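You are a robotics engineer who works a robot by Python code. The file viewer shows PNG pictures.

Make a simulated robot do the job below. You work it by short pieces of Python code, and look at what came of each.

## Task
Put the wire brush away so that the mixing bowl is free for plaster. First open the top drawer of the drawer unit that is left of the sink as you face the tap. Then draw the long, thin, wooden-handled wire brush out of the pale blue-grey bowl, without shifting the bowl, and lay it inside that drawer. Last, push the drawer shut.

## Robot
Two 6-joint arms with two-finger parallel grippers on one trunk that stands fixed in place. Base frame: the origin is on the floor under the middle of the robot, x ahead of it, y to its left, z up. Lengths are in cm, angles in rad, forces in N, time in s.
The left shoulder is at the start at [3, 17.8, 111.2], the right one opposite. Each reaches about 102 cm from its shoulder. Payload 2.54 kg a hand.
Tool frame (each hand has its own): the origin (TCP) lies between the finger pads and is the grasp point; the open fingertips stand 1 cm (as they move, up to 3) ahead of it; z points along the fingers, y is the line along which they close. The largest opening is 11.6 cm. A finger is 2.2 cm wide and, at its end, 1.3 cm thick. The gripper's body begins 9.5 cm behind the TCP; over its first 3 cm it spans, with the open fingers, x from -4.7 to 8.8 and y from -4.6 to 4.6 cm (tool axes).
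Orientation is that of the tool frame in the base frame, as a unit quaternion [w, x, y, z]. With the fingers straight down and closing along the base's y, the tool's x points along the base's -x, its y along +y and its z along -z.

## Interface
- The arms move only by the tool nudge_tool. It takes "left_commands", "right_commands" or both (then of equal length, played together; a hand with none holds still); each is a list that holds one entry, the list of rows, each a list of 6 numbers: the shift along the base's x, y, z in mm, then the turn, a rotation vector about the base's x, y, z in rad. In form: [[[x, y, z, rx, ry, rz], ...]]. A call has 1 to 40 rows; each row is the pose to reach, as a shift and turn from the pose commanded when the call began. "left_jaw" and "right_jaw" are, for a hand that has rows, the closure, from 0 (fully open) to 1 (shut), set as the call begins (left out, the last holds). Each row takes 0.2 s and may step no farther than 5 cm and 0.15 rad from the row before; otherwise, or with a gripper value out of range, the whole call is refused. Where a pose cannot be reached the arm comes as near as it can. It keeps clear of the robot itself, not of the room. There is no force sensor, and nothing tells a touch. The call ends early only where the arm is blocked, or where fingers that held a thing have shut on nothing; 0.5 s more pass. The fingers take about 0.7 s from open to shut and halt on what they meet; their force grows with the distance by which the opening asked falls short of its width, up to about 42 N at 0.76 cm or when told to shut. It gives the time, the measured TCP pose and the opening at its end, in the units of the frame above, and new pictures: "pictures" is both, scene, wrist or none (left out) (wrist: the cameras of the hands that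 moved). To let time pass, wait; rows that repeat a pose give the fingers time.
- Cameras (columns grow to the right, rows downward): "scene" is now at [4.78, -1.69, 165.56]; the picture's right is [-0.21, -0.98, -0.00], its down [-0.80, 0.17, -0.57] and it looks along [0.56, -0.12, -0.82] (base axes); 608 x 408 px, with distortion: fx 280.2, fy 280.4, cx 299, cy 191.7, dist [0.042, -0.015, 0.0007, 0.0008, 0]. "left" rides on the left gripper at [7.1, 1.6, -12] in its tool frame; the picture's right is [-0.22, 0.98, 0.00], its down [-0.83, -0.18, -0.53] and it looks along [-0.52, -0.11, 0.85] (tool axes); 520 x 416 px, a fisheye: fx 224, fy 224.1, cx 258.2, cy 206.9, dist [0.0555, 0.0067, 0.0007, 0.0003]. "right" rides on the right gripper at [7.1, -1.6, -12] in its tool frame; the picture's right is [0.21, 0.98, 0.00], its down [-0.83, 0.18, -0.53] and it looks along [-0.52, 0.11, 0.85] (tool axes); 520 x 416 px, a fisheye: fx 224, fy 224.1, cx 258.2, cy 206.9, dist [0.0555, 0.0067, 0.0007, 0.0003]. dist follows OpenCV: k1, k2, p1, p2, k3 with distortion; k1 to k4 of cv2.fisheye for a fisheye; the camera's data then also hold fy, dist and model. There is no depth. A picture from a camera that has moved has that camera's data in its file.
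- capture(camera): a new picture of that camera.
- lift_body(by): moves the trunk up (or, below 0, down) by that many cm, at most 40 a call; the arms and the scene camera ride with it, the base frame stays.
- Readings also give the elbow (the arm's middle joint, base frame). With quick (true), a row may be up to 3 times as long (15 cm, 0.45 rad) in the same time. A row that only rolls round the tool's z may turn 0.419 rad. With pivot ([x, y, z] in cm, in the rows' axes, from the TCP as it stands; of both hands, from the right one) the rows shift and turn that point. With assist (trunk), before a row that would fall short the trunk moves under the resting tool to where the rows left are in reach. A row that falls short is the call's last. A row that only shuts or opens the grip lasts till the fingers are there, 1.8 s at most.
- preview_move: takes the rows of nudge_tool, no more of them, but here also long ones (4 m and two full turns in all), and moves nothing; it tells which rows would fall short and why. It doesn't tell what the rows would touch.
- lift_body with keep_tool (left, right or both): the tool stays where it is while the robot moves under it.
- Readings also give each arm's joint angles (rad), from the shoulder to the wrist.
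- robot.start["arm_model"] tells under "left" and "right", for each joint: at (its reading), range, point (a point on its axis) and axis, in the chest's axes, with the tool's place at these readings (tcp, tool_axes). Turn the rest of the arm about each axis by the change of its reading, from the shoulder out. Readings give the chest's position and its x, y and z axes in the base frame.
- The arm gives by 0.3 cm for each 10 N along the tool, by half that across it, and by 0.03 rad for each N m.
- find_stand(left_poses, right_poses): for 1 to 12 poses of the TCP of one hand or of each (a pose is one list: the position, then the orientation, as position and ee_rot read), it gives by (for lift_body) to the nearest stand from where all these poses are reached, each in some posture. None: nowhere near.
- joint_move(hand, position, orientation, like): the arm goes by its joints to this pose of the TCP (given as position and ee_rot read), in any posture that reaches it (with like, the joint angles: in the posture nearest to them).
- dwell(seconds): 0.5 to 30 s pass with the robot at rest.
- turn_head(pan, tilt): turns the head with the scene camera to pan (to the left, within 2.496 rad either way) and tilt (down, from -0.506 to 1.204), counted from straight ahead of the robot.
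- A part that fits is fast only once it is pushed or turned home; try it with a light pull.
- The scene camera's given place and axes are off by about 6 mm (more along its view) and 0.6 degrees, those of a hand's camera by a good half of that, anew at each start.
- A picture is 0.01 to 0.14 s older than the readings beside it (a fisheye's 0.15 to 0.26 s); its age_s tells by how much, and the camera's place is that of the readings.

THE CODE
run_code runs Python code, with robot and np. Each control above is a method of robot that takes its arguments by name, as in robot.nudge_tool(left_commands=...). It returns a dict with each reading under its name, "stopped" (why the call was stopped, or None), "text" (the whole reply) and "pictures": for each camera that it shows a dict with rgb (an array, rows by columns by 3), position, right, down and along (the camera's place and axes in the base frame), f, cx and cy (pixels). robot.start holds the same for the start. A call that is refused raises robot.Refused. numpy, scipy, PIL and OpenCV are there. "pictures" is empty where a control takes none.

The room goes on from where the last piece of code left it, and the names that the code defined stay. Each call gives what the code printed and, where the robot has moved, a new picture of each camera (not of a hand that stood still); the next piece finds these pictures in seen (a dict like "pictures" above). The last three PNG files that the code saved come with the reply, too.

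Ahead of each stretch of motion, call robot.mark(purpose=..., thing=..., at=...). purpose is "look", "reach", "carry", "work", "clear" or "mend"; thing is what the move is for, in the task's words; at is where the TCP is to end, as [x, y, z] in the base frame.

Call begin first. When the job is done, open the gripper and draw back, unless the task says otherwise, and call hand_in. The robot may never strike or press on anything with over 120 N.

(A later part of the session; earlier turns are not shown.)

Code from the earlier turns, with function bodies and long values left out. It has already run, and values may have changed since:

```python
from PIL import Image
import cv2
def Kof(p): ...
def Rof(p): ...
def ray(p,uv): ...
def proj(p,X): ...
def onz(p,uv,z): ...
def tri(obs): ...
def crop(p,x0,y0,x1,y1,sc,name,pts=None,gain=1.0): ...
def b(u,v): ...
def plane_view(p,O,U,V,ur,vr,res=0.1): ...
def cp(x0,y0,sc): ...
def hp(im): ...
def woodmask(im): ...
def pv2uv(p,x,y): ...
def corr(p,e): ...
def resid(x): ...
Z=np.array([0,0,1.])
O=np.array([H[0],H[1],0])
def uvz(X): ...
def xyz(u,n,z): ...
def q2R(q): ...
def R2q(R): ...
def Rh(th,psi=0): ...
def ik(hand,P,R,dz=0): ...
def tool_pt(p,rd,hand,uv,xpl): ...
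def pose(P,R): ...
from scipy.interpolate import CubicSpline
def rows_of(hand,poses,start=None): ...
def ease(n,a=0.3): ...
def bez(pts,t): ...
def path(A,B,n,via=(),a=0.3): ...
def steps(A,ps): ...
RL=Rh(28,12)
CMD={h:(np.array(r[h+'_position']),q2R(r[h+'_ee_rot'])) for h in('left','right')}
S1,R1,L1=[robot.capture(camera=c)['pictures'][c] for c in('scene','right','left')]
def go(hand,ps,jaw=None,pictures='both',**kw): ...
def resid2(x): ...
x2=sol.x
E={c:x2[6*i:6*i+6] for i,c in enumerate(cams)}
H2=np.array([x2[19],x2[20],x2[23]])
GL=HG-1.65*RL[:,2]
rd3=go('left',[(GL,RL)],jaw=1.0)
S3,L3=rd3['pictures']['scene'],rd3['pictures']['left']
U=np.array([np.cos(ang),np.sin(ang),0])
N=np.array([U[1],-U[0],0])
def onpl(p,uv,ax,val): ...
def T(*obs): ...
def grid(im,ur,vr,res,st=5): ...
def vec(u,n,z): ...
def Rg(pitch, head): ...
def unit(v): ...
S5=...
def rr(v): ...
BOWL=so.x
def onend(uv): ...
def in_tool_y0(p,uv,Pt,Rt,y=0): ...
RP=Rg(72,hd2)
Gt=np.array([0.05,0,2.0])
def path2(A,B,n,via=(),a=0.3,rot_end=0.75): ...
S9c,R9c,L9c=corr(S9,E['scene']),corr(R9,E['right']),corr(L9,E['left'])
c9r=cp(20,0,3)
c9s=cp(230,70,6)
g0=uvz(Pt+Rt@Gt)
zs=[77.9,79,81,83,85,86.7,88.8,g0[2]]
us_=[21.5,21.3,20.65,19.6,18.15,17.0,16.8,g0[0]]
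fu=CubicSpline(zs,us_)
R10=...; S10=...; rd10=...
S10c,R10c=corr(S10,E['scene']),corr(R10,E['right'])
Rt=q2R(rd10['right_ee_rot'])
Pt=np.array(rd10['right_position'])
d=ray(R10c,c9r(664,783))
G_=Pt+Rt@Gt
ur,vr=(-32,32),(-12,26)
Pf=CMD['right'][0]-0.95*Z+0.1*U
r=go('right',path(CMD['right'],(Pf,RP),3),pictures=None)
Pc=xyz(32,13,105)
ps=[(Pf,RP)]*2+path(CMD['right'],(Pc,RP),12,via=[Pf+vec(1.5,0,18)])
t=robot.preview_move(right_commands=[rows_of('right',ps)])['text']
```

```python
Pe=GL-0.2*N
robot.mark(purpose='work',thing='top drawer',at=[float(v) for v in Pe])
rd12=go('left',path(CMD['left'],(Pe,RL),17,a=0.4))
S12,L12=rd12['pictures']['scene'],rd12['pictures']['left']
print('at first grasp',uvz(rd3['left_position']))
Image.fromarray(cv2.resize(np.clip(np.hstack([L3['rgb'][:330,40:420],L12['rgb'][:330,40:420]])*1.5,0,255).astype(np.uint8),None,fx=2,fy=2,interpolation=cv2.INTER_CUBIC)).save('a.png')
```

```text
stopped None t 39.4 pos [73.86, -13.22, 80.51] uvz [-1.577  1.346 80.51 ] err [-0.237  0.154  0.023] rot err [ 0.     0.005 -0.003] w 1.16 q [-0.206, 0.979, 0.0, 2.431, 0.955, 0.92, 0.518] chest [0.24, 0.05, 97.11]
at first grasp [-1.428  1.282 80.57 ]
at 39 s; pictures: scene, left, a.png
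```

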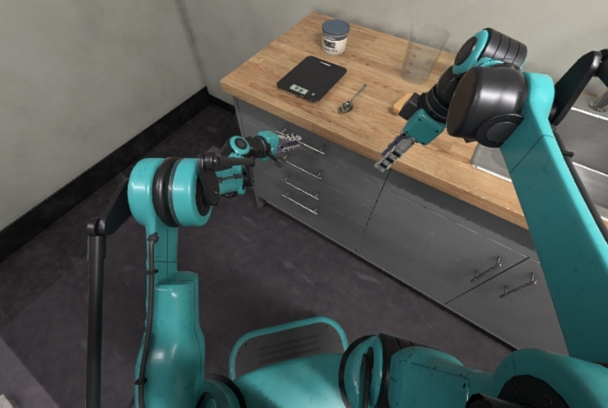

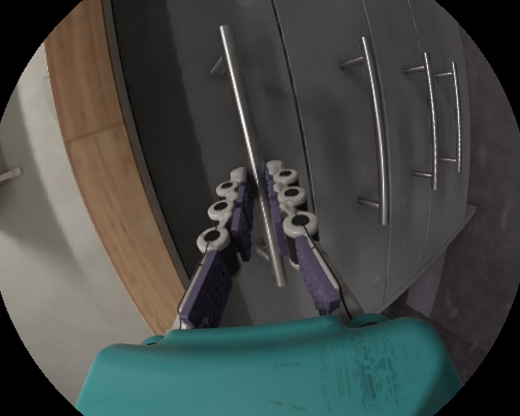

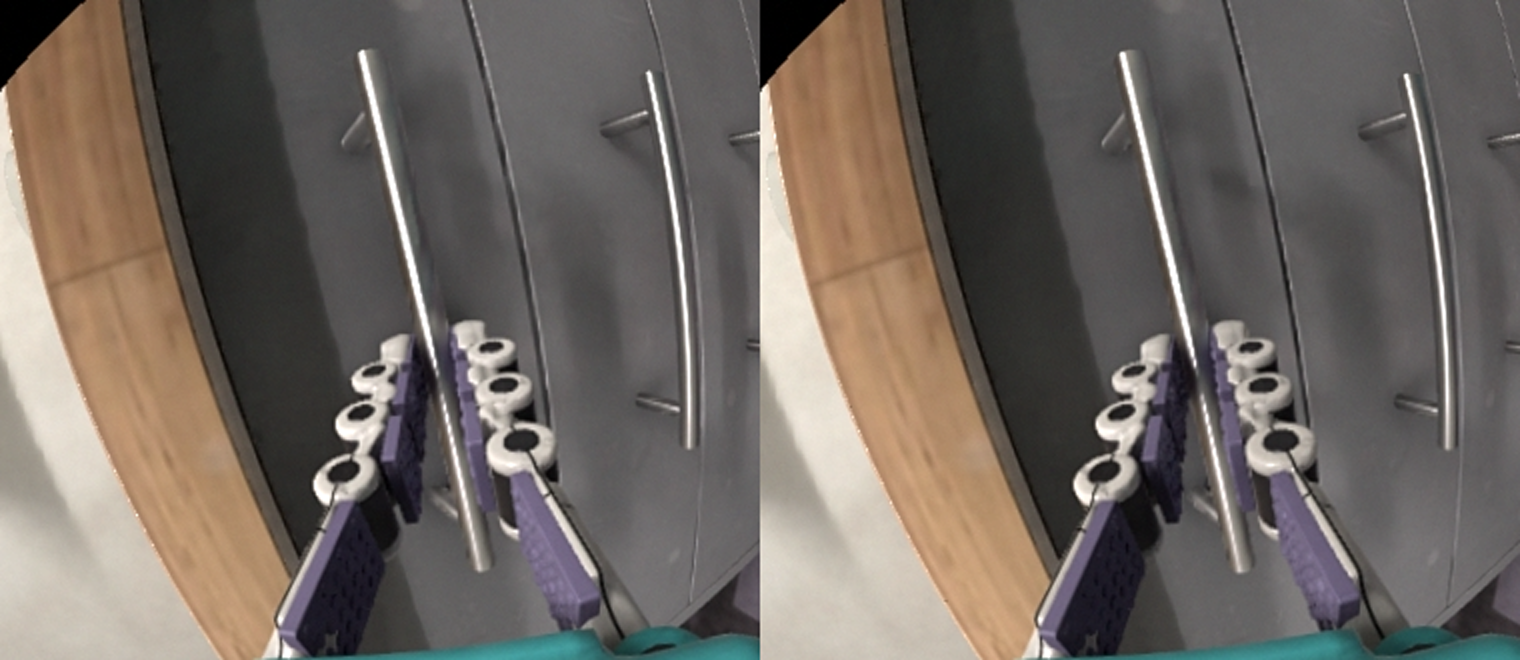

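```python
Pa=Pe-5.5*RL[:,2];Pb=Pe-18*RL[:,2]+2*Z
robot.mark(purpose='clear',thing='handle of the top drawer',at=[float(v) for v in Pb])
print(robot.preview_move(left_commands=[rows_of('left',[(Pa,RL),(Pb,RL)])])['text'])
r=go('left',[(Pe,RL)]*2+path(CMD['left'],(Pa,RL),3),jaw=1-2.8/11.6,pictures=None)
ps=path(CMD['left'],(Pb,RL),6)
rd13=go('left',ps,jaw=0.0,right_commands=[[[0.]*6]*len(ps)],right_jaw=0.0)
S13,L13,R13=[rd13['pictures'][k] for k in('scene','left','right')]
L13c,R13c=corr(L13,E['left']),corr(R13,E['right'])
hp_=[np.array([H2[0],H2[1],zz])+k*10.09*U for zz in x2[23:27] for k in(-1,1)]
rim=[np.array([BOWL[0]+BOWL[3]*np.cos(t),BOWL[1]+BOWL[3]*np.sin(t),BOWL[2]]) for t in np.linspace(0,6.28,20)]
crop(L13c,40,0,440,300,3,'a.png',pts=hp_+rim,gain=1.3)
Image.fromarray(cv2.resize(np.vstack([S1['rgb'][10:240,210:460],S13['rgb'][10:240,210:460]]),None,fx=3,fy=3,interpolation=cv2.INTER_CUBIC)).save('b.png')
g=lambda p:cv2.cvtColor(p['rgb'][92:112,450:488],cv2.COLOR_RGB2GRAY).astype(np.float32)
print('bowl shift px',cv2.phaseCorrelate(g(S5),g(S10)),rd13['left_grip_width'],rd13['right_grip_width'])
```

```text
every row is in reach
stopped None t 41.1 pos [71.22, -9.19, 83.05] uvz [-2.568  6.06  83.05 ] err [-0.323  0.019  0.037] rot err [-0.001 -0.002  0.004] w 2.78 q [-0.147, 0.862, 0.0, 2.47, 0.979, 0.96, 0.476] chest [0.27, 0.07, 97.11]
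stopped None t 42.6 pos [65.54, 0.33, 90.75] uvz [-5.302 16.804 90.75 ] err [-0.199  0.073 -0.003] rot err [0.002 0.003 0.006] w 11.59 q [0.017, 0.576, 0.0, 2.414, 1.025, 1.098, 0.377] chest [0.24, 0.09, 97.11]
bowl shift px ((0.4673160086736594, 0.2001018399893013), 0.957909483909607) 11.59 11.55
at 43 s; pictures: scene, right, left, a.png, b.png
```

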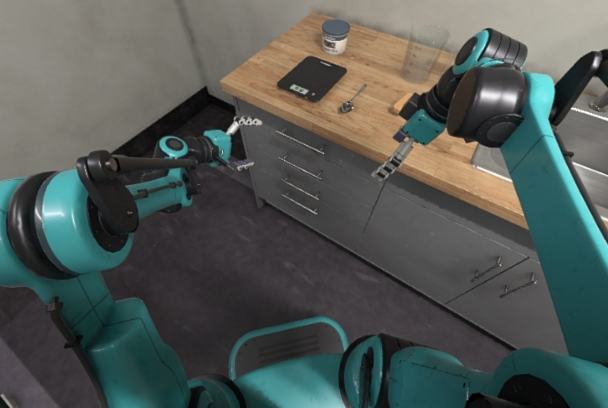

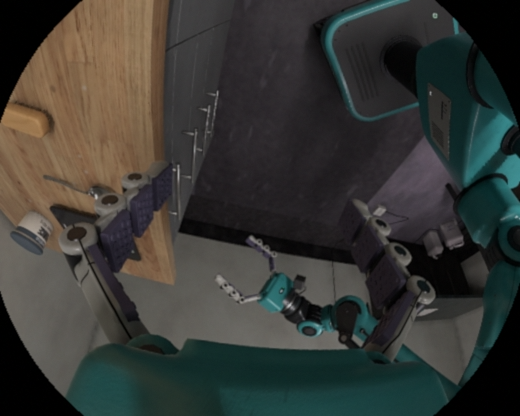

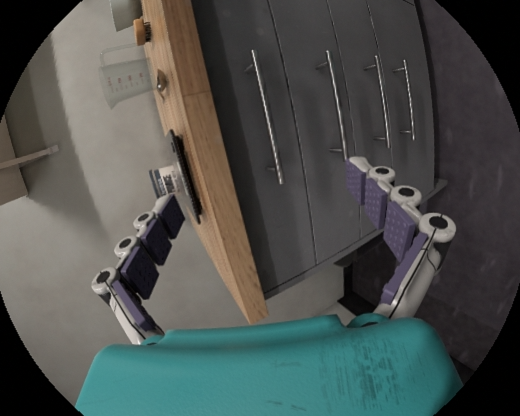

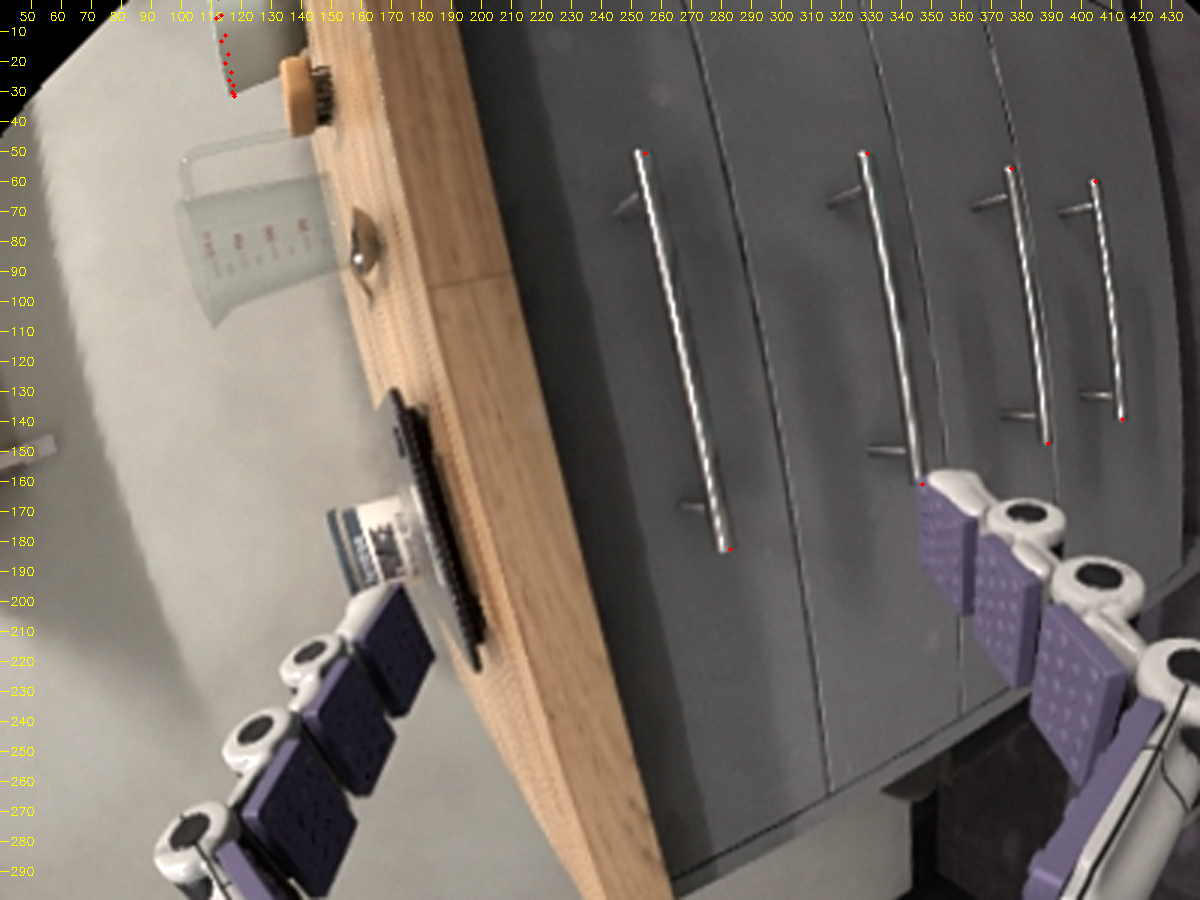

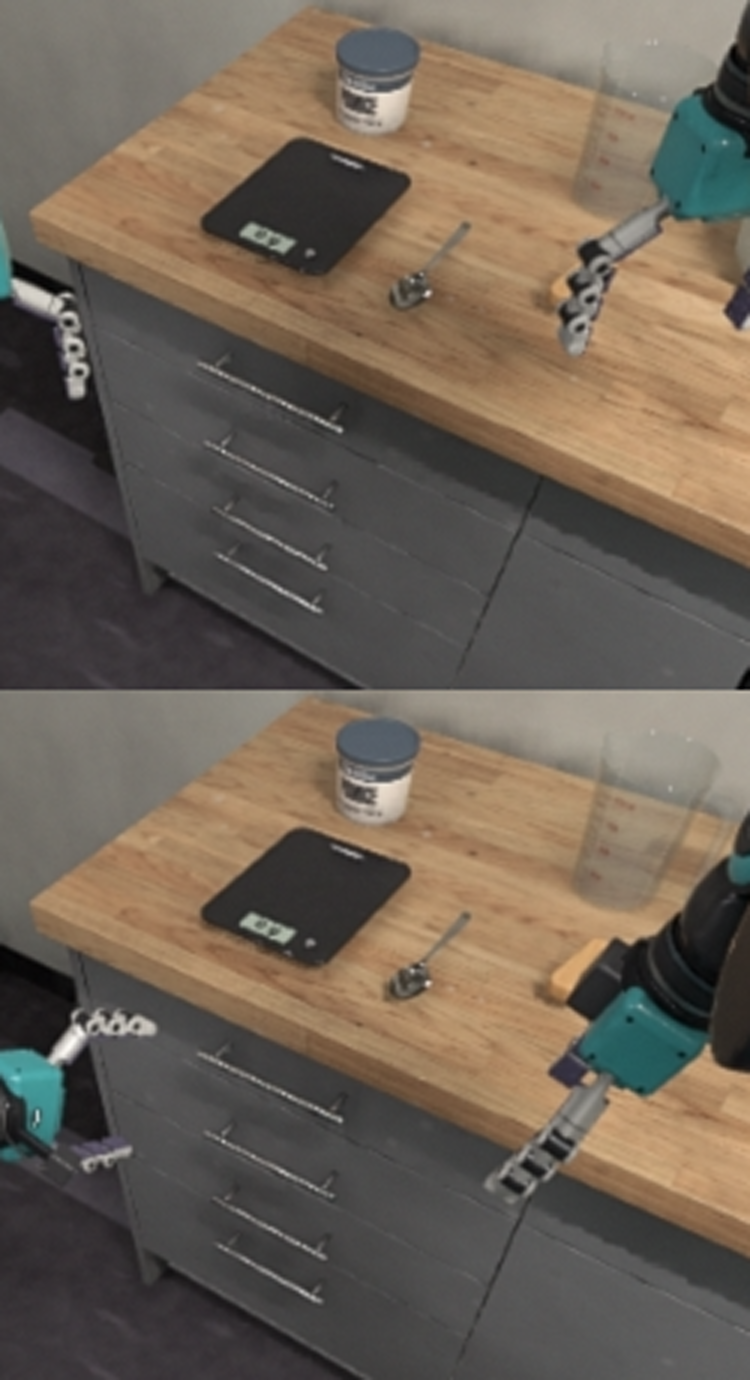

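Request:
hand_in()

```text
Handed in.
```

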